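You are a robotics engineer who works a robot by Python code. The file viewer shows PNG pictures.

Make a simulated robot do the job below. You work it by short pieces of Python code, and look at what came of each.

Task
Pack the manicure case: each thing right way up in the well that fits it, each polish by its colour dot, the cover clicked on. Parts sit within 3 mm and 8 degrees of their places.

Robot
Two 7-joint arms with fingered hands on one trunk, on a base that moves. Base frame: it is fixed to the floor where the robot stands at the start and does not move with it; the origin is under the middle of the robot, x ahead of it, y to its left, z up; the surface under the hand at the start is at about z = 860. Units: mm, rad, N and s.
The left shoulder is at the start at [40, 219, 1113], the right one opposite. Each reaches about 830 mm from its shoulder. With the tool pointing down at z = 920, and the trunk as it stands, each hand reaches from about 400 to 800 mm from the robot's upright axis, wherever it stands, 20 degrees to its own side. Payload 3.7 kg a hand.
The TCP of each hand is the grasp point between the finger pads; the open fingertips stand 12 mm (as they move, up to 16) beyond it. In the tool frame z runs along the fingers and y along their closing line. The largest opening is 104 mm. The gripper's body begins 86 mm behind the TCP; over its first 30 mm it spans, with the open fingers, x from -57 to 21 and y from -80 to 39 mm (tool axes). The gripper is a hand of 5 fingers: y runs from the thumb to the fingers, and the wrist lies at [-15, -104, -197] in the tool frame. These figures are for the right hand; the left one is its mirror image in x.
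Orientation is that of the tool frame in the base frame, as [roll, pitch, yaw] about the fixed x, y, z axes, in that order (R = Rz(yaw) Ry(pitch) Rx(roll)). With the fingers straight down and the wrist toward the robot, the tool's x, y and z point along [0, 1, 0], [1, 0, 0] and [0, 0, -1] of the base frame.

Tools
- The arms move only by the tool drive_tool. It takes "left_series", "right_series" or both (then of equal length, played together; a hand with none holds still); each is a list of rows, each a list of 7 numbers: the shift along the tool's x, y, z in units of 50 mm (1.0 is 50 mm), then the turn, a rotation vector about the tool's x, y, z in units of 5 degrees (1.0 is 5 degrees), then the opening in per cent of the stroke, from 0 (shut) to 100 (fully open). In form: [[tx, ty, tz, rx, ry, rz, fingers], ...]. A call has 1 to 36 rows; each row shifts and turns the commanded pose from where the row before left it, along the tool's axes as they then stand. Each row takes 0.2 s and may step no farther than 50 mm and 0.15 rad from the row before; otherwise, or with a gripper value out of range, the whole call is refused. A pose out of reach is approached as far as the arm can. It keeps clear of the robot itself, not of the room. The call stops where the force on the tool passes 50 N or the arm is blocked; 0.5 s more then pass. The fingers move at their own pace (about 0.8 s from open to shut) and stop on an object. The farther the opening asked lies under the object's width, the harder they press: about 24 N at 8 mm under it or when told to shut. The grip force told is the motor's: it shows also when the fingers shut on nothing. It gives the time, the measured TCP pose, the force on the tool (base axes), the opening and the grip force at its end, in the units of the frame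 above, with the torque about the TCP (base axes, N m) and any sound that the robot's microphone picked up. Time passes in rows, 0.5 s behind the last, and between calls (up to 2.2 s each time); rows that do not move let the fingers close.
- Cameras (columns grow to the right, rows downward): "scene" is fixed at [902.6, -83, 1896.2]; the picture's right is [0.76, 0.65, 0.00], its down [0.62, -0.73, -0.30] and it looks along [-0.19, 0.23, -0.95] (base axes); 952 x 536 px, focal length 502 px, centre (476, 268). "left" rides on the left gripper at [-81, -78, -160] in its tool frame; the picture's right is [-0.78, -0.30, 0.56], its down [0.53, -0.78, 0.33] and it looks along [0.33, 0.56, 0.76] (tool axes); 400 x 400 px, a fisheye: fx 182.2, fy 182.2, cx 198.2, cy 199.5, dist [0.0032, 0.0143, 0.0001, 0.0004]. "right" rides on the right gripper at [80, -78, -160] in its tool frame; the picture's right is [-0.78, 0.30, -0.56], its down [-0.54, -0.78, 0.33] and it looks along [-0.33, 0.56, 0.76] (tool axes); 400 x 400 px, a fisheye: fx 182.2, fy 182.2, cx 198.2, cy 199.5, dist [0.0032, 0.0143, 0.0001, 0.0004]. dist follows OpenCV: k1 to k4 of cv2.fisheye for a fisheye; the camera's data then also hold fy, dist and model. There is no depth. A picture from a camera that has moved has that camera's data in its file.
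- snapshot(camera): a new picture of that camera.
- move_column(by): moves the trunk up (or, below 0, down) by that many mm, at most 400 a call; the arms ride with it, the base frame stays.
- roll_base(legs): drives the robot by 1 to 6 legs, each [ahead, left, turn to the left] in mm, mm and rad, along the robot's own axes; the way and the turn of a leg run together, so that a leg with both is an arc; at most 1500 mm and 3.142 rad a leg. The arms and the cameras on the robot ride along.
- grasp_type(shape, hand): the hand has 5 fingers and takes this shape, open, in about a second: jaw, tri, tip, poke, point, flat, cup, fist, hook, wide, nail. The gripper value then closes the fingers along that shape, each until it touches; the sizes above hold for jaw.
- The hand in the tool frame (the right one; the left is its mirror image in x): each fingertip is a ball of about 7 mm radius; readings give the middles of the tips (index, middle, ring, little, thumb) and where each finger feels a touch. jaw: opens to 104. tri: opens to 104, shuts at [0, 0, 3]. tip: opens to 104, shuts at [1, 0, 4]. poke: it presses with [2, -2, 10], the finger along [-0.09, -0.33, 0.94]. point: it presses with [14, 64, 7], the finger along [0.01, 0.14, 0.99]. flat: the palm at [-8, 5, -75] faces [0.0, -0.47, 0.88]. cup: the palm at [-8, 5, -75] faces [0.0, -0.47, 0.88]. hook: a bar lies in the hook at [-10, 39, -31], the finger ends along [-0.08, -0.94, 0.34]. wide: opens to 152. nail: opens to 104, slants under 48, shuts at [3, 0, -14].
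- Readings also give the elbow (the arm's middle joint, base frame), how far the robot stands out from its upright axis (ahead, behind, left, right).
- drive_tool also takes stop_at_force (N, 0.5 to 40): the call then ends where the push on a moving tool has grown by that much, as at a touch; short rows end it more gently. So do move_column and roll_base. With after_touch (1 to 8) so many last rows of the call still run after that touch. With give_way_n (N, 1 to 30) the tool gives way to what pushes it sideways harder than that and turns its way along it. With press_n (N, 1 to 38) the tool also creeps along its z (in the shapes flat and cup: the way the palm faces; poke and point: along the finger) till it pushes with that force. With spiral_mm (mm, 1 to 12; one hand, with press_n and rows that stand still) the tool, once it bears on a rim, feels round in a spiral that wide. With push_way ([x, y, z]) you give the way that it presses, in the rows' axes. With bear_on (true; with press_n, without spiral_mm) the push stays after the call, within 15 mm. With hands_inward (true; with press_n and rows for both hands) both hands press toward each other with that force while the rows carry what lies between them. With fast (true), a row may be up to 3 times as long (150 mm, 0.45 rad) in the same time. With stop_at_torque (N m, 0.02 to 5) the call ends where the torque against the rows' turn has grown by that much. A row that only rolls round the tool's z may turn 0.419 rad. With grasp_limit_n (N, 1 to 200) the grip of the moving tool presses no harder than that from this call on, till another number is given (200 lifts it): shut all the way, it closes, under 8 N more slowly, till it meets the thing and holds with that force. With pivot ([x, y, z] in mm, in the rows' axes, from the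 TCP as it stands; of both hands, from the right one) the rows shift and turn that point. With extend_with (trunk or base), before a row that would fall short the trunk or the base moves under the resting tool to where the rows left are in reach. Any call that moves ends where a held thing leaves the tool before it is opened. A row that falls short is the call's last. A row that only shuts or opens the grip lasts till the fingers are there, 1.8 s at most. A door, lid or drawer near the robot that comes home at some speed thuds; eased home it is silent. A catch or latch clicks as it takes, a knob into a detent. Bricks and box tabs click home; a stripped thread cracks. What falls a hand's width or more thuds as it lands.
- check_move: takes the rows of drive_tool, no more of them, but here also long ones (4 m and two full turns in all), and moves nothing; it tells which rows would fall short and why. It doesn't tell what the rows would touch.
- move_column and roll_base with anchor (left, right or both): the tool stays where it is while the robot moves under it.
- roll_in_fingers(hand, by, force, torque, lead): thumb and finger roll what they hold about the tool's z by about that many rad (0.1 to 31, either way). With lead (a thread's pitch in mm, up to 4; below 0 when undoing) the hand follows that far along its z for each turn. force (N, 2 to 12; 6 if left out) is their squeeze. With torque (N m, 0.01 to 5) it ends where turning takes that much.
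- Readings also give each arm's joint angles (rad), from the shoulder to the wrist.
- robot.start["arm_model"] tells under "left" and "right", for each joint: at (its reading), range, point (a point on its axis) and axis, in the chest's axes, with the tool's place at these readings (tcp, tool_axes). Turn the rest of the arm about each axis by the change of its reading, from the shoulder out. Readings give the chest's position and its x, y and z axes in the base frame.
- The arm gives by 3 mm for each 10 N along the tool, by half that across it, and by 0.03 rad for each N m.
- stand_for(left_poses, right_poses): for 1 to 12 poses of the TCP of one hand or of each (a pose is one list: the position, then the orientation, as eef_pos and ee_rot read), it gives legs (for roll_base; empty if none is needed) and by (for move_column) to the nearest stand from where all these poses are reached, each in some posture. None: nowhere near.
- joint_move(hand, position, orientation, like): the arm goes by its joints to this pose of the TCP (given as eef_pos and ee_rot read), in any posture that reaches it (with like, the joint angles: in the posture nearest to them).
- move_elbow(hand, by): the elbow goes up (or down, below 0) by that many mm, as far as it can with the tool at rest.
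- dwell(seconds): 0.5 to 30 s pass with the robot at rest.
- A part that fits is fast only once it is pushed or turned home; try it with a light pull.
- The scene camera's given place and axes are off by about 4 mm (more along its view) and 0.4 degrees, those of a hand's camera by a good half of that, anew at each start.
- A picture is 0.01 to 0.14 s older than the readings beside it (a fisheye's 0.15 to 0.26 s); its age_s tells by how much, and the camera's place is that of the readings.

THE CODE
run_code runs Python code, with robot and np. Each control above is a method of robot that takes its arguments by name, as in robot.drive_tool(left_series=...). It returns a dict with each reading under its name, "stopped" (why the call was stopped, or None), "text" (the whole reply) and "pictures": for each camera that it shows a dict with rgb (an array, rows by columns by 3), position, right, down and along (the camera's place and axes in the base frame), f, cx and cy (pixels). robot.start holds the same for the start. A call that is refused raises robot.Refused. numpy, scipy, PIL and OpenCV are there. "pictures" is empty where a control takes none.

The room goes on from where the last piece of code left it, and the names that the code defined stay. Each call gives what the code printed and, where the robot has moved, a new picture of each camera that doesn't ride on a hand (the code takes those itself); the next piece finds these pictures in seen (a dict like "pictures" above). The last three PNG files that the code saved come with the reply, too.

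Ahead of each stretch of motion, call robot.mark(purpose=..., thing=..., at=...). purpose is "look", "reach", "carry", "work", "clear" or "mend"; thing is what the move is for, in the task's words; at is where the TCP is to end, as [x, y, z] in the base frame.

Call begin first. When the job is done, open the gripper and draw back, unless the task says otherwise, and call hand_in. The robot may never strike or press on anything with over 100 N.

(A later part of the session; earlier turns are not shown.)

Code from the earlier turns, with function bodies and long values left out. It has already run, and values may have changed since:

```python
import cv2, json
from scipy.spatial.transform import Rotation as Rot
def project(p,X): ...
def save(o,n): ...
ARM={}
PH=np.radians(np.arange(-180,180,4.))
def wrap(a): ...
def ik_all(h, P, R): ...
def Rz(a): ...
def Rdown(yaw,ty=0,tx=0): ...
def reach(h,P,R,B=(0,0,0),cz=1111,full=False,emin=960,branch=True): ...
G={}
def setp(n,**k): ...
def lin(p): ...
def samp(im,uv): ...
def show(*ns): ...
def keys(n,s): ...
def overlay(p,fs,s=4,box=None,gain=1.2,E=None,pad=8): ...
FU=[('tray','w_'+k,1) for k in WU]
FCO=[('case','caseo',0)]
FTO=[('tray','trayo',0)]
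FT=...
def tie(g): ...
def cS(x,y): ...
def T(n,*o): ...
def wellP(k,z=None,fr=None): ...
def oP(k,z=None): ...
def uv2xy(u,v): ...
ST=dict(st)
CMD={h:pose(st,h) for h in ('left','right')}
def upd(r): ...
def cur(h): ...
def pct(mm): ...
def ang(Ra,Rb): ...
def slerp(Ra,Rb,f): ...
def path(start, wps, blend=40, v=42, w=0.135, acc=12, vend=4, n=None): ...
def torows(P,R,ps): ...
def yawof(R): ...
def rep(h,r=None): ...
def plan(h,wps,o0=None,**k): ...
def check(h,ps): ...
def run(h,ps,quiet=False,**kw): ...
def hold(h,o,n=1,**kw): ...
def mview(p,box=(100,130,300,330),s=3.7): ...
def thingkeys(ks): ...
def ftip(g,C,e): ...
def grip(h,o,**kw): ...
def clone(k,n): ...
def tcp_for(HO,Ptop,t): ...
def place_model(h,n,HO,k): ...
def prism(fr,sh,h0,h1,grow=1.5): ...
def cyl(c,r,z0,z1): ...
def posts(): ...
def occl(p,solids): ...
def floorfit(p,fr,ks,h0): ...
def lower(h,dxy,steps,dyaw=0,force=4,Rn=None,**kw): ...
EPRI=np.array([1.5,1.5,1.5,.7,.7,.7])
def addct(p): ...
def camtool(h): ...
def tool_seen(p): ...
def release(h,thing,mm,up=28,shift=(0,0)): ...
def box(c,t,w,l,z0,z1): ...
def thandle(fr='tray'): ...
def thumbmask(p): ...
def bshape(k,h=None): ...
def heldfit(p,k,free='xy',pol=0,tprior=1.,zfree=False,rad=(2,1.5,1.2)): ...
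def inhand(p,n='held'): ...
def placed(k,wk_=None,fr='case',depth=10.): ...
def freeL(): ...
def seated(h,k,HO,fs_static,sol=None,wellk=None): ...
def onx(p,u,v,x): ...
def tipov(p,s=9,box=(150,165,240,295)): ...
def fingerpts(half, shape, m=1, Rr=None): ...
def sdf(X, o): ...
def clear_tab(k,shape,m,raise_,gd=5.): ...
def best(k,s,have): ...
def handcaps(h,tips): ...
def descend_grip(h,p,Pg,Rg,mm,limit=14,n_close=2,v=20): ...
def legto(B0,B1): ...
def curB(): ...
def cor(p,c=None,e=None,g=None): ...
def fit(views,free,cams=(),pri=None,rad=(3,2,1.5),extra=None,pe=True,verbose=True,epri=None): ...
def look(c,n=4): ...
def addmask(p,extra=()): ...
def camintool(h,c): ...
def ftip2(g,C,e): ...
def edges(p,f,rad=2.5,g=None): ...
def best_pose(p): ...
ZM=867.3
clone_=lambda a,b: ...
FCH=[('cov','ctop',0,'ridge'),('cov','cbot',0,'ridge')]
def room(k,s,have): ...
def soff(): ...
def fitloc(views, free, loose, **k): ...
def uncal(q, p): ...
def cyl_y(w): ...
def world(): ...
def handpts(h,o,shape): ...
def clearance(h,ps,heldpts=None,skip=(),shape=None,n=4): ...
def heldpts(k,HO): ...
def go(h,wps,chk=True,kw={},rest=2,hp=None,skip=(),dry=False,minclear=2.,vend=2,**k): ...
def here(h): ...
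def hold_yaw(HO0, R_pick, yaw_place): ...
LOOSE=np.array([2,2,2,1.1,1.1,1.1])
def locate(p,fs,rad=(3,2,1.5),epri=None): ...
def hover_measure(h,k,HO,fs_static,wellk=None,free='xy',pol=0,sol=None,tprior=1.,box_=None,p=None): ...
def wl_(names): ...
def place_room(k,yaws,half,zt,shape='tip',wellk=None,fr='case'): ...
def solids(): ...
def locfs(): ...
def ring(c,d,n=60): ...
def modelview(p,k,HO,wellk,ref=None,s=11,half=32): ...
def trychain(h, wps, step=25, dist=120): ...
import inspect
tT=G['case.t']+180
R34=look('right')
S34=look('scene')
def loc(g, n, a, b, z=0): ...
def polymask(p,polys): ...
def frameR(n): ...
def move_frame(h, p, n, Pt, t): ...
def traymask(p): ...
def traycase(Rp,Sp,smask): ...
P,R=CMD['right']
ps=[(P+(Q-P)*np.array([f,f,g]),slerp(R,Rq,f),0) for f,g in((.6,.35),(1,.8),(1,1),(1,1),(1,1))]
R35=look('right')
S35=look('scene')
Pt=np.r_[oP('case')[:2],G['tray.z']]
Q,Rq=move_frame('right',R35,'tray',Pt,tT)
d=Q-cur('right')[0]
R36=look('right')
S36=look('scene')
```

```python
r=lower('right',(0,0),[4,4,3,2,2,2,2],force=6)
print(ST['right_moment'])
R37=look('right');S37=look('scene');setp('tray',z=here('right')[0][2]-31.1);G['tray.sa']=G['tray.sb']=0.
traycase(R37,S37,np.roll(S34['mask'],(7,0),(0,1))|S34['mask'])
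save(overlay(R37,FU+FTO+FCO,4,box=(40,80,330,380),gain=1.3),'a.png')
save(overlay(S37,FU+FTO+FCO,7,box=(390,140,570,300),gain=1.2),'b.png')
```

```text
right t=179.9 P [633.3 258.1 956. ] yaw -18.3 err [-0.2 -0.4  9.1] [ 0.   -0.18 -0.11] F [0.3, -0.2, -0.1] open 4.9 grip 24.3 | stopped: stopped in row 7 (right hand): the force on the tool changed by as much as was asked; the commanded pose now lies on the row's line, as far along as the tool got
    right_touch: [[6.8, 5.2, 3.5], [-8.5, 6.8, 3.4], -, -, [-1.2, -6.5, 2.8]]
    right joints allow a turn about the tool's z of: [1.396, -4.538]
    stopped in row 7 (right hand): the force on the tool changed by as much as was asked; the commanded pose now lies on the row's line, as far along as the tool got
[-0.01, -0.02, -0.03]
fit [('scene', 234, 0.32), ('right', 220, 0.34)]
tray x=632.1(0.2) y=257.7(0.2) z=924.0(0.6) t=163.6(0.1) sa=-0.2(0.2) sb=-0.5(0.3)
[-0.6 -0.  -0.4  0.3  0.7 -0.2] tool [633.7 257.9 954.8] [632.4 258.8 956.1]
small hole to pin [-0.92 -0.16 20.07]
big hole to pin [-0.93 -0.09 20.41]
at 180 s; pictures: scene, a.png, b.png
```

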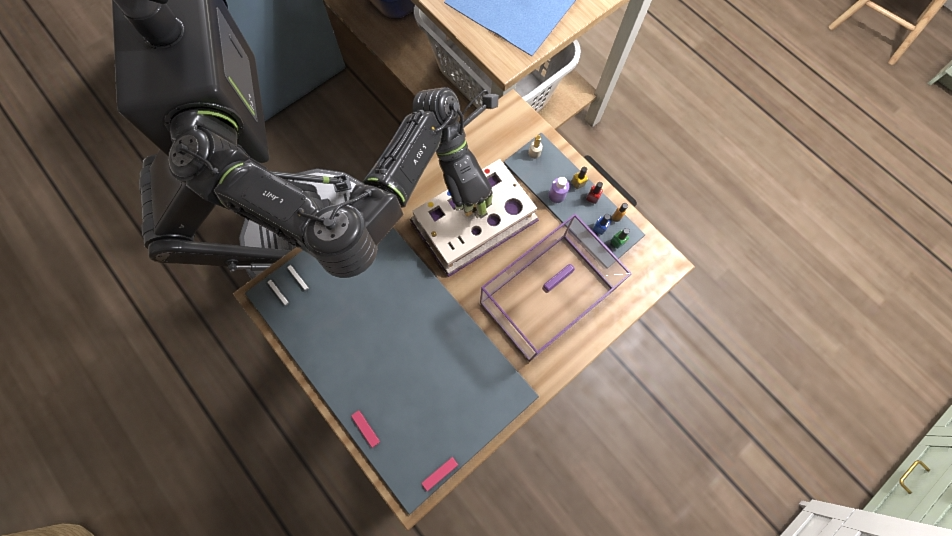

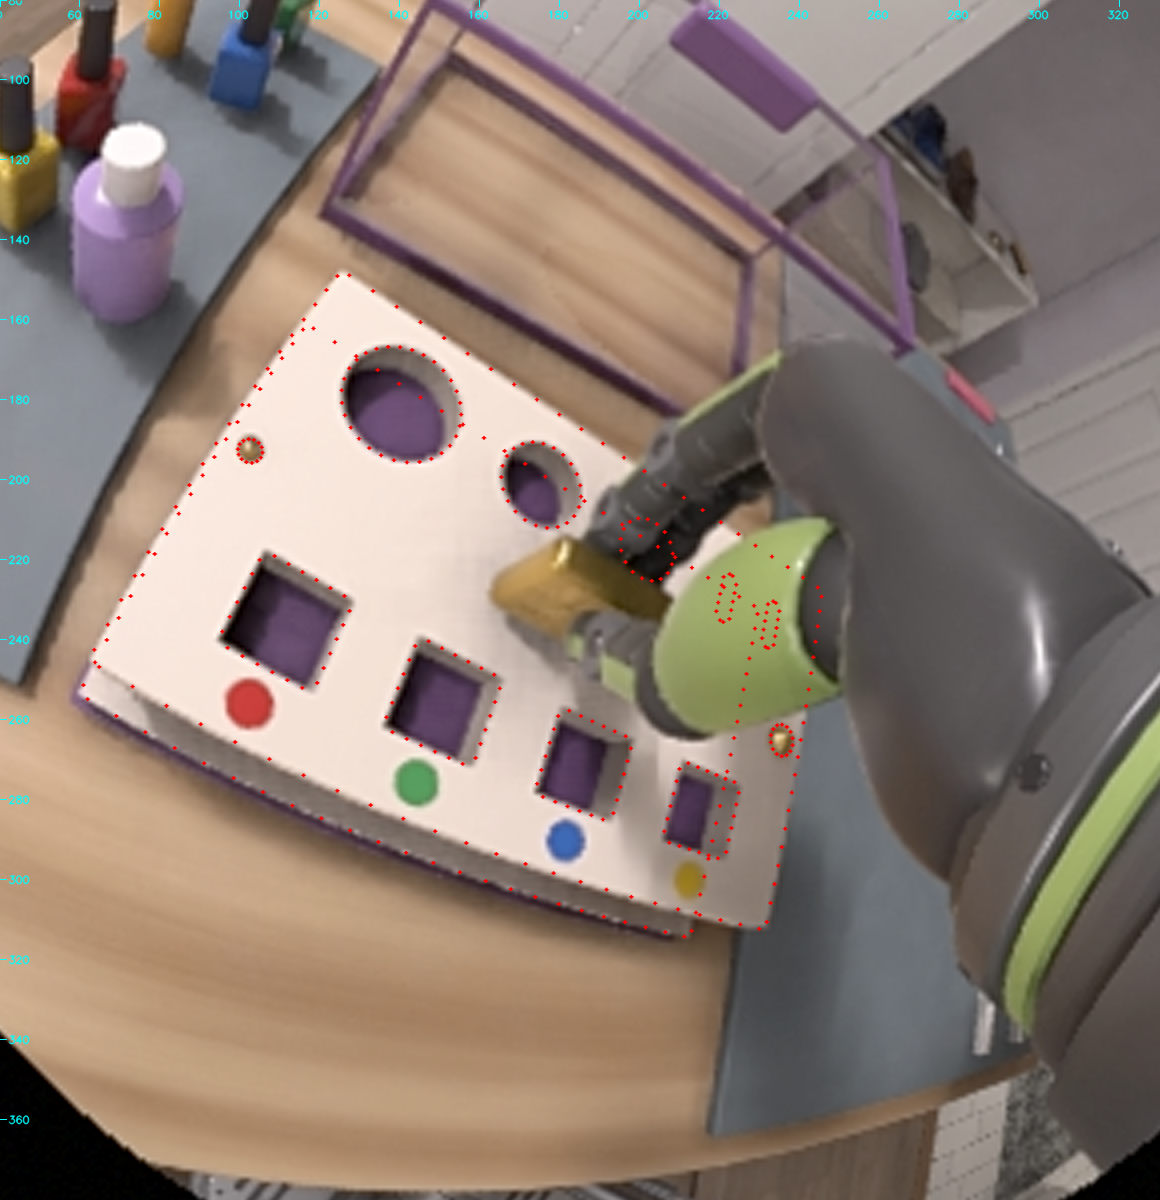

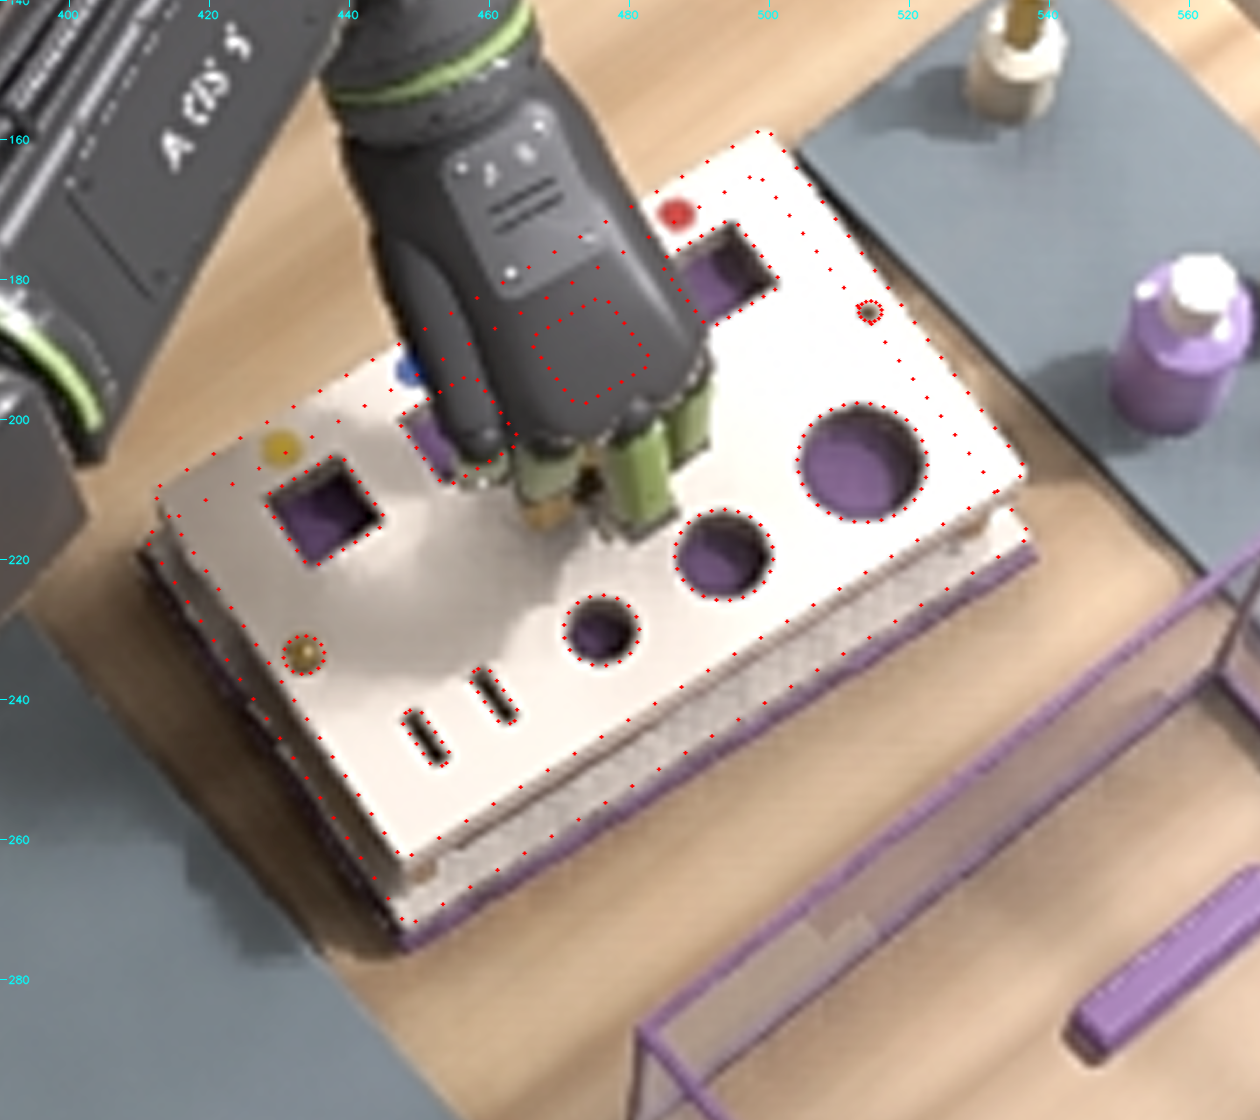

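```python
G['tray.sa']=G['tray.sb']=0.
fit([(S37,FU+FTO),(R37,FU+FTO)],keys('tray','xyzt'),rad=(2,1.5));show('tray')
B=curB();print(B,ST['chest position'])
show('fileA','fileB');print({k:G[k] for k in G if 'file' in k and k.startswith('s_')},FT.get('fileA'))
for k in('slot1','slot2'): print(k,wellP(k))
print([ (j['range']) for j in robot.start['arm_model']['right']['joints']] if 'joints' in robot.start['arm_model']['right'] else robot.start['arm_model']['right'])
print(Rdown(-16.4,90).round(2),Rdown(-16.4,-90).round(2))
```

```text
fit [('scene', 234, 0.32), ('right', 220, 0.37)]
tray x=632.1(0.2) y=257.7(0.2) z=924.1(0.6) t=163.6(0.1) sa=0.0(0.2) sb=0.0(0.3)
(76.2, 53.6, np.float64(53.85803274229738)) [75.7, 55.3, 1113.2]
fileA x=918.3(0.2) y=-184.3(0.3) z=872.1(0.5) t=-11.1(0.3)
fileB x=753.4(0.2) y=-215.8(0.2) z=871.4(0.3) t=77.2(0.2)
{'s_fileA.w': np.float64(73.95745919948729), 's_fileA.l': np.float64(16.925546089986156), 's_fileB.w': np.float64(73.4621480571063), 's_fileB.l': np.float64(18.155972448496303)} ('fileA', 's_fileA', 0, (-1, 0.5, 0.5))
slot1 [647.98311364 163.18651757 924.056706  ]
slot2 [654.73735421 186.10763512 924.056706  ]
{'at': [1.68407, 0.54053, -0.90164, 1.82177, 1.1863, -2.01219, 1.03952], 'range': [[-1.15192, 2.96706], [-0.40143, 2.56563], [-2.56563, 2.56563], [0.03491, 2.51327], [-2.86234, 2.86234], [-2.00713, 2.00713], [-3.00197, 3.00197]], 'point': [[37.8, -151.5, 0.5], [37.8, -220.1, 0.5], [118.9, -269.0, 9.8], [314.6, -369.9, 44.9], [342.8, -303.6, 108.0], [364.3, -148.5, 231.1], [397.4, -148.4, 187.2]], 'axis': [[0.0, -1.0, -0.0008], [0.115, 0.0008, -0.9934], [0.8517, -0.5147, 0.0982], [-0.4074, -0.5325, 0.742], [0.1078, 0.7787, 0.6181], [0.6878, -0.5073, 0.5192], [0.603, 0.0012, -0.7977]], 'slides': [False, False, False, False, False, False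, False], 'tcp': [469.0, -133.2, 34.0], 'tool_axes': [[-0.0001, 1.0, 0.0014], [1.0, 0.0001, 0.0015], [0.0015, 0.0014, -1.0]]}
[[ 0.    0.96  0.28]
 [ 0.   -0.28  0.96]
 [ 1.    0.   -0.  ]] [[ 0.    0.96 -0.28]
 [ 0.   -0.28 -0.96]
 [-1.    0.   -0.  ]]
at 180 s; pictures: none, as the robot has not moved
```

```python
B=curB();cz=1113
def fileposes(k,slot,flip,psi0=0,e=26,yawp=None):
    t=G[k+'.t']+flip;Rp=Rdown(t,psi0);Pp=np.r_[oP(k)[:2],ZM-6]+Rdown(t)[:,0]*e
    yp=G['case.t'] if yawp is None else yawp
    Rq=Rdown(yp,90+psi0);W=wellP(slot);Pq=W+[0,0,-12+37+e]-Rq[:,2]*(-8)
    return Pp,Rp,Pq,Rq
for Bx in [B,(40,20,30),(40,0,0),(0,0,0),(20,60,54),(60,-60,54),(76,54,70),(76,54,35)]:
  for czz in(1113,1180):
    out=[]
    for k in('fileA','fileB'):
        for flip in(0,180):
            Pp,Rp,Pq,Rq=fileposes(k,'slot2',flip);out.append('%s/%d %.2f'%(k[-1],flip,reach('right',Pp,Rp,Bx,czz)))
    for s in('slot2','slot1'):
        for psi0 in(0,-20):
            Pp,Rp,Pq,Rq=fileposes(k,s,0,psi0);m,q,E=reach('right',Pq,Rq,Bx,czz,full=True,emin=930,branch=False);m2=reach('right',Pq,Rq,Bx,czz,emin=930);out.append('%s/%d %.2f %.2f'%(s,psi0,m,m2))
    Pp,Rp,Pq,Rq=fileposes(k,'slot2',0,0);m,q,E=reach('right',Pq,Rq,Bx,czz,full=True,emin=930,branch=False)
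    print(np.round(Bx),czz,out,None if q is None else (q.round(2),E.round()))
```

```text
[76. 54. 54.] 1113 ['A/0 0.56', 'A/180 -9.00', 'B/0 0.53', 'B/180 0.81', 'slot2/0 0.20 0.20', 'slot2/-20 0.10 0.10', 'slot1/0 0.16 0.16', 'slot1/-20 0.06 0.06'] (array([-0.89,  1.54,  0.24,  2.31, -0.69, -1.18, -2.66]), array([ 537., -225., 1094.]))
[76. 54. 54.] 1180 ['A/0 0.46', 'A/180 -9.00', 'B/0 0.57', 'B/180 0.81', 'slot2/0 0.35 0.35', 'slot2/-20 0.21 0.21', 'slot1/0 0.32 0.32', 'slot1/-20 0.17 0.17'] (array([ 1.  ,  1.44, -1.86,  2.16, -0.83, -1.31, -2.48]), array([ 557., -189., 1143.]))
[40 20 30] 1113 ['A/0 -9.00', 'A/180 -9.00', 'B/0 0.48', 'B/180 0.05', 'slot2/0 0.44 0.44', 'slot2/-20 0.59 0.59', 'slot1/0 0.41 0.41', 'slot1/-20 0.52 0.52'] (array([ 1.59,  0.8 , -2.12,  1.86, -0.47, -1.07, -2.54]), array([ 494., -220., 1107.]))
[40 20 30] 1180 ['A/0 -9.00', 'A/180 -9.00', 'B/0 0.38', 'B/180 -9.00', 'slot2/0 0.49 0.49', 'slot2/-20 0.67 0.67', 'slot1/0 0.50 0.50', 'slot1/-20 0.61 0.61'] (array([ 1.39,  0.75, -2.07,  1.72, -0.63, -1.08, -2.46]), array([ 492., -207., 1127.]))
[40  0  0] 1113 ['A/0 -9.00', 'A/180 -9.00', 'B/0 -9.00', 'B/180 -9.00', 'slot2/0 0.45 0.45', 'slot2/-20 0.49 0.49', 'slot1/0 0.51 0.51', 'slot1/-20 0.56 0.56'] (array([ 1.45,  0.05, -1.93,  1.27, -0.5 , -0.7 , -2.52]), array([ 395., -216., 1070.]))
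[40  0  0] 1180 ['A/0 -9.00', 'A/180 -9.00', 'B/0 -9.00', 'B/180 -9.00', 'slot2/0 0.45 0.44', 'slot2/-20 0.46 0.46', 'slot1/0 0.53 0.50', 'slot1/-20 0.53 0.53'] (array([ 1.08,  0.05, -1.56,  1.12,  2.31,  0.52,  0.44]), array([ 360., -214., 1031.]))
[0 0 0] 1113 ['A/0 -9.00', 'A/180 -9.00', 'B/0 -9.00', 'B/180 -9.00', 'slot2/0 0.42 0.42', 'slot2/-20 0.43 0.43', 'slot1/0 0.49 0.49', 'slot1/-20 0.52 0.52'] (array([ 1.35,  0.01, -1.75,  1.05, -0.63, -0.5 , -2.56]), array([ 349., -204., 1040.]))
[0 0 0] 1180 ['A/0 -9.00', 'A/180 -9.00', 'B/0 -9.00', 'B/180 -9.00', 'slot2/0 0.36 0.36', 'slot2/-20 0.39 0.39', 'slot1/0 0.45 0.45', 'slot1/-20 0.48 0.48'] (array([ 1.14, -0.04, -1.6 ,  0.87, -1.02, -0.43, -2.41]), array([ 326., -185., 1047.]))
[20 60 54] 1113 ['A/0 0.00', 'A/180 -9.00', 'B/0 0.38', 'B/180 0.37', 'slot2/0 0.37 0.37', 'slot2/-20 0.28 0.28', 'slot1/0 0.33 0.33', 'slot1/-20 0.24 0.24'] (array([-0.76,  1.39,  0.27,  2.15,  2.47,  0.9 ,  0.42]), array([ 461., -239., 1061.]))
[20 60 54] 1180 ['A/0 -9.00', 'A/180 -9.00', 'B/0 0.27', 'B/180 0.26', 'slot2/0 0.51 0.51', 'slot2/-20 0.38 0.38', 'slot1/0 0.48 0.48', 'slot1/-20 0.34 0.34'] (array([ 1.23,  1.47, -2.05,  2.  , -0.83, -1.15, -2.36]), array([ 501., -185., 1155.]))
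[ 60 -60  54] 1113 ['A/0 0.52', 'A/180 -9.00', 'B/0 0.62', 'B/180 0.68', 'slot2/0 0.35 0.35', 'slot2/-20 0.36 0.36', 'slot1/0 0.36 0.36', 'slot1/-20 0.28 0.28'] (array([ 1.55,  1.18, -2.11,  2.08, -0.44, -1.32, -2.65]), array([ 573., -214., 1100.]))
[ 60 -60  54] 1180 ['A/0 0.41', 'A/180 -9.00', 'B/0 0.60', 'B/180 0.69', 'slot2/0 0.47 0.45', 'slot2/-20 0.45 0.45', 'slot1/0 0.49 0.46', 'slot1/-20 0.38 0.38'] (array([ 0.12,  0.85, -0.47,  1.94,  2.39,  0.89, -0.03]), array([ 474., -258.,  968.]))
[76 54 70] 1113 ['A/0 0.59', 'A/180 -9.00', 'B/0 0.39', 'B/180 0.84', 'slot2/0 0.11 0.11', 'slot2/-20 -9.00 -9.00', 'slot1/0 0.08 0.08', 'slot1/-20 -9.00 -9.00'] (array([ 2.41,  0.91,  2.38,  2.41, -0.56, -1.9 , -1.73]), array([ 585.,   53., 1241.]))
[76 54 70] 1180 ['A/0 0.49', 'A/180 -9.00', 'B/0 0.42', 'B/180 0.73', 'slot2/0 0.27 0.27', 'slot2/-20 0.11 0.11', 'slot1/0 0.25 0.25', 'slot1/-20 0.09 0.09'] (array([-0.71,  0.23,  0.64,  2.24, -0.55, -0.29,  2.66]), array([ 311., -189.,  938.]))
[76 54 35] 1113 ['A/0 0.23', 'A/180 -9.00', 'B/0 0.75', 'B/180 0.56', 'slot2/0 0.40 0.40', 'slot2/-20 0.33 0.33', 'slot1/0 0.35 0.35', 'slot1/-20 0.27 0.27'] (array([ 1.58,  1.04, -2.17,  2.11, -0.55, -1.18, -2.6 ]), array([ 530., -220., 1105.]))
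[76 54 35] 1180 ['A/0 0.13', 'A/180 -9.00', 'B/0 0.68', 'B/180 0.45', 'slot2/0 0.50 0.47', 'slot2/-20 0.42 0.42', 'slot1/0 0.50 0.45', 'slot1/-20 0.37 0.37'] (array([ 0.53,  0.98, -1.06,  1.97,  2.36,  0.87,  0.22]), array([ 466., -251., 1021.]))
at 180 s; pictures: none, as the robot has not moved
```

```python
PpA,RpA,PqA,RqA=fileposes('fileA','slot2',0);PpB,RpB,PqB,RqB=fileposes('fileB','slot1',0)
print(PpA,PqA,PpB,PqB)
P0,R0=here('right');L_=RqA[:,2]
trychain('right',[(P0+[0,0,45],R0),(PpA+[0,0,80],RpA),(PpA,RpA),(PpA+[0,0,80],RpA),([740,20,1010],Rdown(-14,55)),(PqA+[0,0,35]-L_*30,RqA),(PqA+[0,0,20],RqA),(PqA,RqA),(PqA-L_*50+[0,0,20],RqA),([700,-20,1010],Rdown(20,45)),(PpB+[0,0,80],RpB),(PpB,RpB)],step=30,dist=150)
trychain('right',[(PpB+[0,0,120],RpB),([700,-20,1010],Rdown(20,45)),(PqB+[0,0,35]-L_*30,RqB),(PqB+[0,0,20],RqB),(PqB,RqB),(PqB-L_*50+[0,0,20],RqB)],step=30,dist=150)
```

```text
[ 923.32495881 -158.77938036  861.3       ] [656.9913333  193.78354407 975.056706  ] [ 728.05027829 -210.02669295  861.3       ] [650.23709273 170.86242652 975.056706  ]
20 right hand would fall short: row 11, 12, 13, 14 (row 11: joint 2, 3 at its end (1 is at the shoulder); short by 14.0 mm and 0.052 rad; another posture of the arm reaches the last pose; with extend_with the robot looks for a place from which the rows are in reach)
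right fingertips at the last pose, as now bent (base frame): [[726.0, -199.0, 853.0], [741.0, -203.0, 853.0], [754.0, -220.0, 922.0], [765.0, -225.0, 928.0], [729.0, -221.0, 855.0]]
12 right hand would fall short: row 10, 11, 12 (row 10: joint 2, 3 at its end (1 is at the shoulder); short by 32.0 mm and 0.0 rad; another posture of the arm reaches the last pose; with extend_with the robot looks for a place from which the rows are in reach)
right fingertips at the last pose, as now bent (base frame): [[649.0, 123.0, 999.0], [649.0, 123.0, 983.0], [616.0, 61.0, 967.0], [612.0, 56.0, 955.0], [628.0, 127.0, 991.0]]
at 180 s; pictures: scene
```

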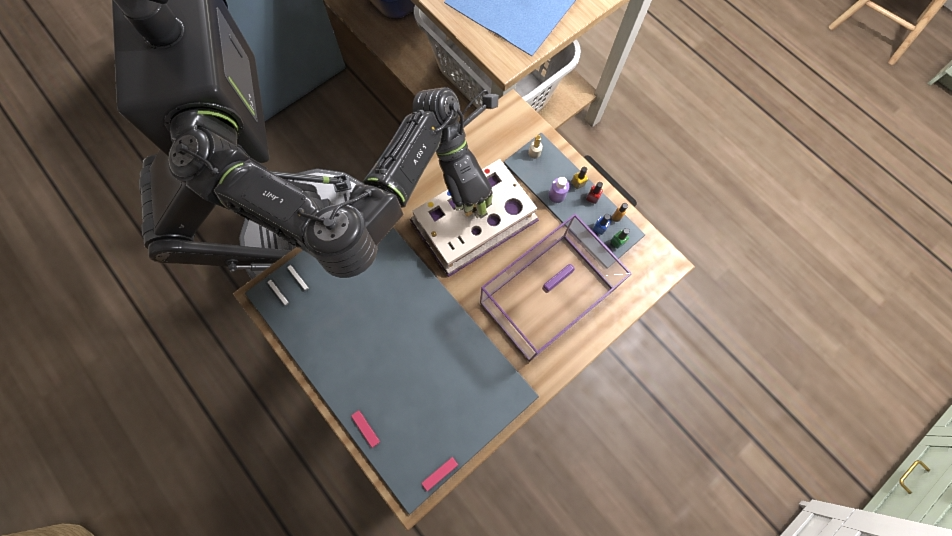

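```python
def family(h,P,R,B,cz,step=4):
    Rb=Rz(np.radians(B[2]));c=np.array([B[0],B[1],cz])+Rb@[2,0.8,0]
    o=ik_all(h,Rb.T@(np.array(P,float)-c),Rb.T@R)
    if o is None: print('none');return
    Q,mg,E,d=o;n=len(PH)
    for b in range(4):
        for i in range(0,n,step):
            j=b*n+i
            if mg[j]>0.0 and Q[j,5]<0 and (c+Rb@E[j])[2]>900: print(b,i,'%.2f'%mg[j],Q[j].round(2),(c+Rb@E[j]).round())
print(len(PH),ST['right_joint angles'],ST['right_elbow'])
for Bx,czz in((B,1113),(B,1200),((76,54,35),1150),((60,-20,40),1150)):
    print(Bx,czz);family('right',PqB,RqB,Bx,czz,step=max(len(PH)//36,1))
```

```text
90 [1.909, 0.859, -1.904, 1.817, 1.19, -1.847, 2.126] [582.1, -5.2, 1180.4]
(76.2, 53.6, np.float64(53.85803274229738)) 1113
0 0 0.11 [ 1.57 -0.29  2.26  2.35  0.38 -1.86 -0.49] [ 398.  250. 1100.]
0 2 0.11 [ 1.66 -0.21  2.34  2.35  0.29 -1.9  -0.62] [ 420.  240. 1129.]
0 4 0.07 [ 1.75 -0.12  2.42  2.35  0.21 -1.93 -0.75] [ 443.  224. 1155.]
0 6 0.05 [ 1.83 -0.02  2.49  2.35  0.11 -1.96 -0.9 ] [ 465.  204. 1179.]
0 8 0.01 [ 1.9   0.08  2.55  2.35  0.01 -1.96 -1.04] [ 486.  180. 1200.]
0 38 0.16 [-0.94  1.29  0.37  2.35 -0.73 -1.01 -2.81] [ 493. -268. 1051.]
0 40 0.07 [-0.82  1.17  0.31  2.35 -0.71 -0.92 -2.93] [ 473. -276. 1019.]
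0 46 0.10 [-0.6   0.82  0.32  2.35 -0.52 -0.69  2.9 ] [ 406. -267.  928.]
0 48 0.16 [-0.55  0.7   0.35  2.35 -0.41 -0.63  2.7 ] [ 383. -254.  900.]
0 88 0.04 [ 1.46 -0.36  2.16  2.35  0.45 -1.8  -0.36] [ 375.  256. 1070.]
2 18 0.06 [-0.94  2.51 -0.37  2.35 -0.43 -1.82 -1.72] [ 560.   15. 1246.]
2 20 0.16 [-0.89  2.39 -0.34  2.35 -0.5  -1.76 -1.85] [ 566.  -22. 1243.]
2 22 0.16 [-0.83  2.27 -0.32  2.35 -0.56 -1.69 -1.96] [ 570.  -59. 1235.]
2 24 0.16 [-0.77  2.16 -0.3   2.35 -0.61 -1.62 -2.07] [ 571.  -95. 1223.]
2 26 0.16 [-0.69  2.04 -0.3   2.35 -0.66 -1.54 -2.18] [ 568. -130. 1207.]
2 28 0.16 [-0.6   1.92 -0.33  2.35 -0.69 -1.46 -2.28] [ 562. -162. 1187.]
2 30 0.16 [-0.44  1.8  -0.41  2.35 -0.72 -1.37 -2.39] [ 554. -191. 1165.]
2 32 0.16 [-0.06  1.7  -0.72  2.35 -0.74 -1.28 -2.49] [ 542. -217. 1139.]
2 34 0.16 [ 1.15  1.66 -1.86  2.35 -0.75 -1.19 -2.59] [ 528. -238. 1111.]
(76.2, 53.6, np.float64(53.85803274229738)) 1200
0 0 0.09 [ 1.29 -0.32  2.29  2.14  0.63 -1.78 -0.47] [ 380.  241. 1103.]
0 2 0.16 [ 1.37 -0.23  2.39  2.14  0.54 -1.85 -0.58] [ 407.  237. 1126.]
0 4 0.09 [ 1.45 -0.14  2.48  2.14  0.45 -1.91 -0.7 ] [ 434.  228. 1148.]
0 6 0.01 [ 1.52 -0.05  2.56  2.14  0.34 -1.96 -0.82] [ 460.  214. 1169.]
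0 32 0.15 [ 1.4   1.41 -2.42  2.14 -0.89 -1.42 -2.36] [ 564. -177. 1175.]
0 34 0.37 [ 0.6   1.46 -1.55  2.14 -0.93 -1.32 -2.44] [ 548. -202. 1155.]
0 36 0.37 [-0.17  1.4  -0.71  2.14 -0.97 -1.22 -2.51] [ 530. -224. 1133.]
0 38 0.37 [-0.45  1.3  -0.36  2.14 -0.99 -1.11 -2.59] [ 509. -241. 1110.]
0 40 0.34 [-0.55  1.19 -0.19  2.14 -1.01 -1.01 -2.67] [ 485. -254. 1086.]
0 42 0.25 [-0.59  1.07 -0.08  2.14 -1.03 -0.9  -2.75] [ 460. -262. 1061.]
0 44 0.17 [-0.6   0.95  0.    2.14 -1.03 -0.79 -2.84] [ 434. -266. 1037.]
0 46 0.07 [-0.59  0.83  0.07  2.14 -1.01 -0.68 -2.93] [ 408. -264. 1013.]
0 52 0.12 [-0.52  0.49  0.25  2.14 -0.78 -0.38  2.88] [ 329. -231.  949.]
0 54 0.37 [-0.48  0.37  0.31  2.14 -0.56 -0.3   2.58] [ 305. -211.  932.]
0 56 0.37 [-0.44  0.26  0.37  2.14 -0.2  -0.25  2.14] [ 282. -187.  917.]
0 58 0.37 [-0.39  0.15  0.44  2.14  0.24 -0.25  1.63] [ 262. -160.  905.]
0 70 0.01 [ 0.06 -0.39  0.96  2.14  1.03 -0.8   0.37] [208.  42. 902.]
0 88 0.01 [ 1.19 -0.39  2.18  2.14  0.7  -1.7  -0.37] [ 354.  240. 1078.]
(76, 54, 35) 1150
0 32 0.18 [ 1.63  1.01 -2.39  2.09 -0.66 -1.27 -2.44] [ 533. -212. 1147.]
0 34 0.41 [ 1.46  1.08 -2.16  2.09 -0.68 -1.19 -2.54] [ 523. -233. 1121.]
0 36 0.36 [ 1.22  1.13 -1.87  2.09 -0.7  -1.11 -2.65] [ 510. -250. 1093.]
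0 38 0.25 [ 0.95  1.15 -1.54  2.09 -0.72 -1.03 -2.75] [ 495. -263. 1064.]
0 40 0.13 [ 0.67  1.13 -1.22  2.09 -0.72 -0.95 -2.87] [ 477. -272. 1035.]
0 42 0.01 [ 0.45  1.07 -0.94  2.09 -0.7  -0.87 -2.99] [ 458. -277. 1006.]
0 48 0.15 [ 0.08  0.79 -0.41  2.09 -0.57 -0.64  2.86] [ 392. -262.  925.]
0 50 0.34 [ 0.03  0.69 -0.3   2.09 -0.48 -0.58  2.67] [ 369. -248.  902.]
(60, -20, 40) 1150
0 30 0.09 [ 1.71  0.83 -2.48  1.98 -0.48 -1.36 -2.36] [ 548. -191. 1167.]
0 32 0.26 [ 1.59  0.91 -2.3   1.98 -0.52 -1.3  -2.47] [ 545. -214. 1142.]
0 34 0.43 [ 1.44  0.97 -2.09  1.98 -0.56 -1.24 -2.57] [ 539. -234. 1115.]
0 36 0.32 [ 1.25  1.02 -1.85  1.98 -0.59 -1.18 -2.68] [ 530. -251. 1087.]
0 38 0.21 [ 1.03  1.03 -1.58  1.98 -0.62 -1.11 -2.79] [ 518. -265. 1058.]
0 40 0.10 [ 0.82  1.02 -1.31  1.98 -0.64 -1.04 -2.9 ] [ 503. -274. 1029.]
0 48 0.13 [ 0.25  0.74 -0.53  1.98 -0.6  -0.75  2.88] [ 423. -271.  922.]
at 180 s; pictures: none, as the robot has not moved
```

```python
def reach2(h,P,R,B,cz,j2=1.35,emin=1000):
    Rb=Rz(np.radians(B[2]));c=np.array([B[0],B[1],cz])+Rb@[2,0.8,0]
    o=ik_all(h,Rb.T@(np.array(P,float)-c),Rb.T@R)
    if o is None: return -9
    Q,mg,E,d=o;ok=(E[:,2]+cz>emin)&((-E[:,1]>190)|(E[:,0]>230))&(Q[:,5]<0)
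    return np.where(ok,np.minimum(np.minimum(mg,(ARM[h]['ds'][-1]-d)/100),(1.57-Q[:,1])*.8),-5).max()
def virt(P,R,Bn,dz=0):
    # pose as it would be to the robot if it stood at Bn with the trunk dz higher
    Bc=curB();D=Rz(np.radians(Bc[2]-Bn[2]));return D@(np.array(P,float)-[Bn[0],Bn[1],dz])+[Bc[0],Bc[1],0],D@R
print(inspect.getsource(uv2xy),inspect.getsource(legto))
poses=[(PpA,RpA),(PpA+[0,0,80],RpA),(PpB,RpB),(PqA,RqA),(PqB,RqB),(PqB-L_*50+[0,0,20],RqB)]
res=[]
for u in(40,60,78):
  for v in(-60,-30,0,30,66):
    for hd in(20,30,38,46,54):
      for czz in(1113,1170):
        xy=uv2xy(u,v);Bx=(xy[0],xy[1],hd);m=[reach2('right',P,R,Bx,czz) for P,R in poses];res.append((min(m),u,v,hd,czz,np.round(m,2)))
res.sort(key=lambda a:-a[0])
for x in res[:14]: print(x)
print([x for x in res if x[4]==1113][:6])
```

```text
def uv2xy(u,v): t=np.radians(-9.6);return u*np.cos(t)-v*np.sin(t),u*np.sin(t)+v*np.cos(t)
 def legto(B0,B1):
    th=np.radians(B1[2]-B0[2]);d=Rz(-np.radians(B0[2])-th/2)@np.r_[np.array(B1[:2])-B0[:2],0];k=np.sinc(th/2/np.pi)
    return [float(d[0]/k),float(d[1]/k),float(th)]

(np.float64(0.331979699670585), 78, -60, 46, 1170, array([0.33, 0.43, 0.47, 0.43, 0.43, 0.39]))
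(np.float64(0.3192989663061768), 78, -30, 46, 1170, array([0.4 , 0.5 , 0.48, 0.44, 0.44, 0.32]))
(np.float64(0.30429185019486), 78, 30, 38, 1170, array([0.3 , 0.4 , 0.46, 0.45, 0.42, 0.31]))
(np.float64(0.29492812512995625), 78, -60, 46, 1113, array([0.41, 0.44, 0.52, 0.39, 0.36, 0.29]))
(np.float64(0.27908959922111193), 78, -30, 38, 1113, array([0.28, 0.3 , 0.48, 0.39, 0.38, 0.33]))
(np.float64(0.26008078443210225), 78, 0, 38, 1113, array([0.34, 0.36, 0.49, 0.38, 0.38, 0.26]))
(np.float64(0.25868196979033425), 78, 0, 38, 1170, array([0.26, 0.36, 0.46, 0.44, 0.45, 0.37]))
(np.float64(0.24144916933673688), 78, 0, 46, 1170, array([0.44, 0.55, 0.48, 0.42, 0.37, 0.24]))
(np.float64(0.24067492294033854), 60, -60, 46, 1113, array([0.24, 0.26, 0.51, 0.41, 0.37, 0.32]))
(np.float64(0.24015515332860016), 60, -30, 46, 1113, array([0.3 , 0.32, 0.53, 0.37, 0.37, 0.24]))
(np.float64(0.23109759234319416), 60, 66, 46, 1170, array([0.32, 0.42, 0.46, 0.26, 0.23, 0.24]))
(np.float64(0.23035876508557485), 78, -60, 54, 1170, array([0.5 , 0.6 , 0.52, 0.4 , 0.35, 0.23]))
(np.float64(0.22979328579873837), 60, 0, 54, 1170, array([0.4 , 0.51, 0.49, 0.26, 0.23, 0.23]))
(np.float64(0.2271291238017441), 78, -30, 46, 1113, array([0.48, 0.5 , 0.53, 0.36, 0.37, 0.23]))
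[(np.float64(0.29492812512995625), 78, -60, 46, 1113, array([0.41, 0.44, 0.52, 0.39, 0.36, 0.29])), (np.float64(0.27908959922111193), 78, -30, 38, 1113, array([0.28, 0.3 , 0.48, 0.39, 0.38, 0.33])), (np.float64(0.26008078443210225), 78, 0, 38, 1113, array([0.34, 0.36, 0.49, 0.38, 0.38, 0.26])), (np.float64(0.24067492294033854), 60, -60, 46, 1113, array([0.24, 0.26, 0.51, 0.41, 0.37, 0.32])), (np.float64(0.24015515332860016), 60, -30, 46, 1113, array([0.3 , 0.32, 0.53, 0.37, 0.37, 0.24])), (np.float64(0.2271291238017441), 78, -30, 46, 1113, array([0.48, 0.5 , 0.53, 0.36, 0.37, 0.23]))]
at 180 s; pictures: none, as the robot has not moved
```

```python
def vchain(h,wps,Bn,dz=0,step=30,dist=150):
    CMD[h]=cur(h);P,R=CMD[h];ps=[]
    for Q,Rq in wps:
        Q,Rq=virt(Q,Rq,Bn,dz);Q=Q-soff();n=max(int(np.ceil(np.degrees(ang(R,Rq))/step)),int(np.ceil(np.linalg.norm(Q-P)/dist)),1)
        for i in range(1,n+1): ps.append((P+(Q-P)*i/n,slerp(R,Rq,i/n),50))
        P,R=Q,Rq
    print(np.round(Bn),dz,len(ps),check(h,ps).split('\n')[0][:170])
ch=[(PpA+[0,0,80],RpA),(PpA,RpA),(PpA+[0,0,80],RpA),([740,20,1010],Rdown(-14,55)),(PqA+[0,0,35]-L_*30,RqA),(PqA+[0,0,20],RqA),(PqA,RqA),(PqA-L_*50+[0,0,20],RqA),([700,-20,1010],Rdown(20,45)),(PpB+[0,0,80],RpB),(PpB,RpB),(PpB+[0,0,80],RpB),([700,-20,1010],Rdown(20,45)),(PqB+[0,0,35]-L_*30,RqB),(PqB,RqB),(PqB-L_*50+[0,0,20],RqB)]
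for Bn,dz in(((76,54,40),0),((76,54,40),57),((76,54,54),70),((82,17,38),0),((82,17,38),57),((77,-13,38),0),((77,-13,42),50),((72,-43,42),0)):
    vchain('right',ch,Bn,dz)
```

```text
[76 54 40] 0 26 right hand would fall short: row 9, 10, 11, 12, 13, 24, 25, 26 (row 9: joint 3, 7 at its end (1 is at the shoulder); short by 64.0 mm and 0.227 rad; another posture of th
[76 54 40] 57 26 right hand would fall short: row 8, 9, 10, 11, 12, 13, 24, 25, 26 (row 8: joint 3, 7 at its end (1 is at the shoulder); short by 7.0 mm and 0.035 rad; another posture of 
[76 54 54] 70 27 right hand would fall short: row 10, 11, 12, 13, 14, 25, 26, 27 (row 10: joint 2, 3 at its end (1 is at the shoulder); short by 42.0 mm and 0.157 rad; another posture of 
[82 17 38] 0 26 every row is in reach
[82 17 38] 57 26 right hand would fall short: row 14 (row 14: joint 1 at its end (1 is at the shoulder); short by 64.0 mm and 0.349 rad; another posture of the arm reaches the last pose; 
[ 77 -13  38] 0 26 every row is in reach
[ 77 -13  42] 50 26 right hand would fall short: row 8 (row 8: joint 7 at its end (1 is at the shoulder); short by 15.0 mm and 0.052 rad; another posture of the arm reaches the last pose; wi
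[ 72 -43  42] 0 26 every row is in reach
at 180 s; pictures: scene
```

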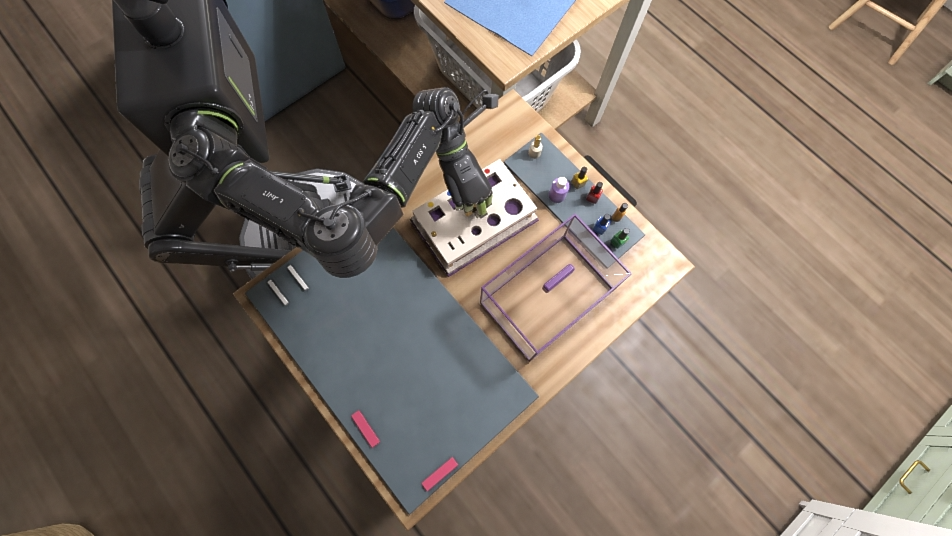

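```python
Bn=(73,-35,39)
for d in((0,0,0),(5,8,1.5),(-6,-6,-1.5)): vchain('right',ch,np.array(Bn)+d,0)
r=release('right','upper tray',28,up=52)
print(here('right')[0],ST['right_fingertips'])
R38=look('right');S38=look('scene')
R38['e']=locate(R38,FU+FTO)['e'];print(R38['e'].round(1))
save(overlay(R38,FU+FTO,4,box=(20,60,330,380),gain=1.3),'a.png')
```

```text
[ 73 -35  39] 0 26 every row is in reach
[ 78. -27.  40.] 0 26 every row is in reach
[ 67. -41.  38.] 0 26 every row is in reach
right t=182.2 P [ 634.6  256.6 1005.8] yaw -18.3 err [ 1.3 -1.5 -2.2] [0. 0. 0.] F [0.6, -0.4, -0.2] open 28.5 grip 0.1 | stopped: None
    right joints allow a turn about the tool's z of: [1.396, -4.189]
[ 633.67795129  257.34285303 1005.90539674] [[8.4, 21.0, 3.9], [-9.1, 21.4, 4.3], [-24.4, -6.7, -56.1], [-36.2, -7.4, -62.0], [1.1, -22.3, 2.6]]
[-0.8 -0.3  0.1  0.5  0.3 -0.1]
at 182 s; pictures: scene, a.png
```

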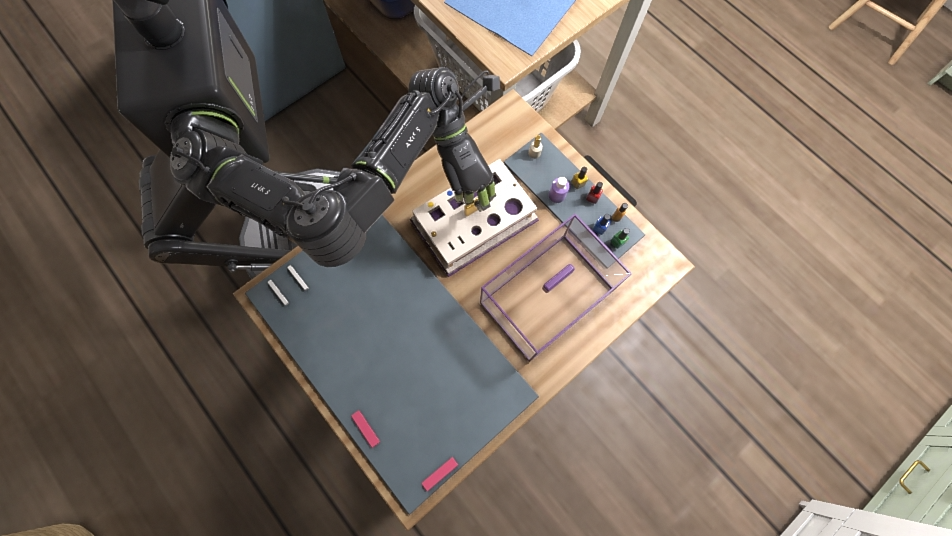

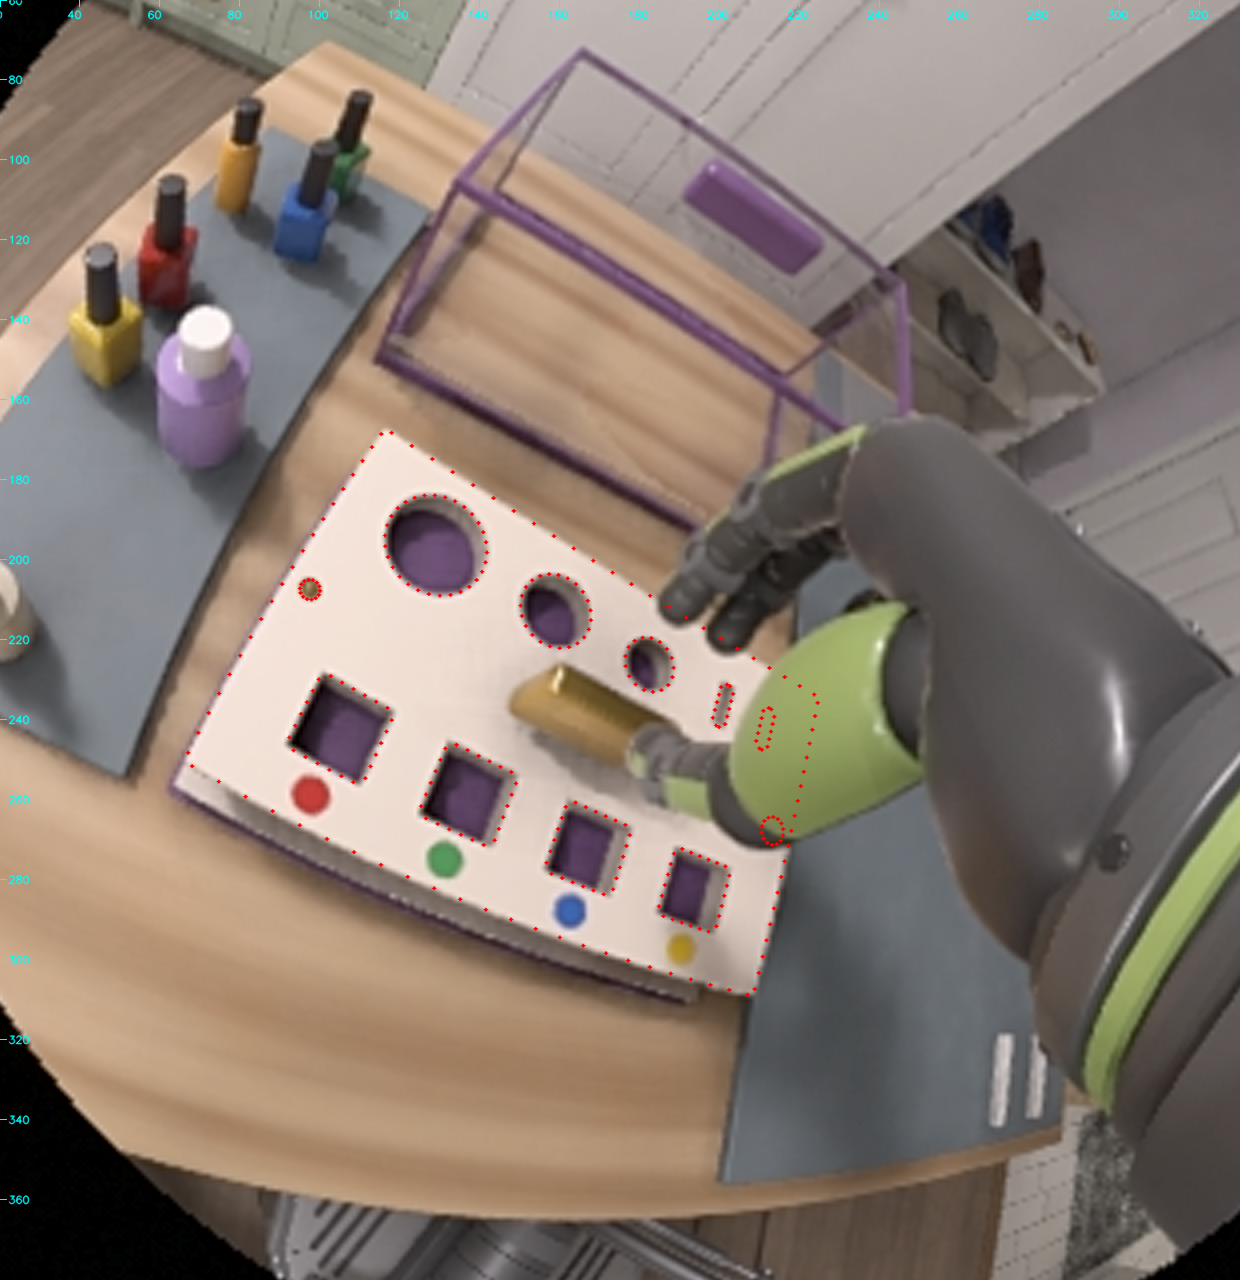

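```python
robot.mark(purpose='reach',thing='nail file',at=[923,-159,865])
leg=legto(curB(),Bn);print(leg)
r=upd(robot.roll_base(legs=[leg]));print(r['stopped'],curB(),ST['chest position'],ST['right_eef_pos'],ST['left_eef_pos'])
STAND='C';setp('stC',x=0,y=0,z=0,t=0)
R39=look('right');S39=look('scene')
save(overlay(R39,FU+FTO+FCH,4,box=(0,20,330,380),gain=1.3),'a.png')
```

```text
[-66.58458283645886, -58.914261334230645, -0.2593215917222115]
None (72.1, -33.6, np.float64(39.07572162792215)) [72.8, -32.2, 1110.4] [666.2, 19.9, 1005.6] [222.2, 412.4, 1061.2]
at 184 s; pictures: scene, a.png
```

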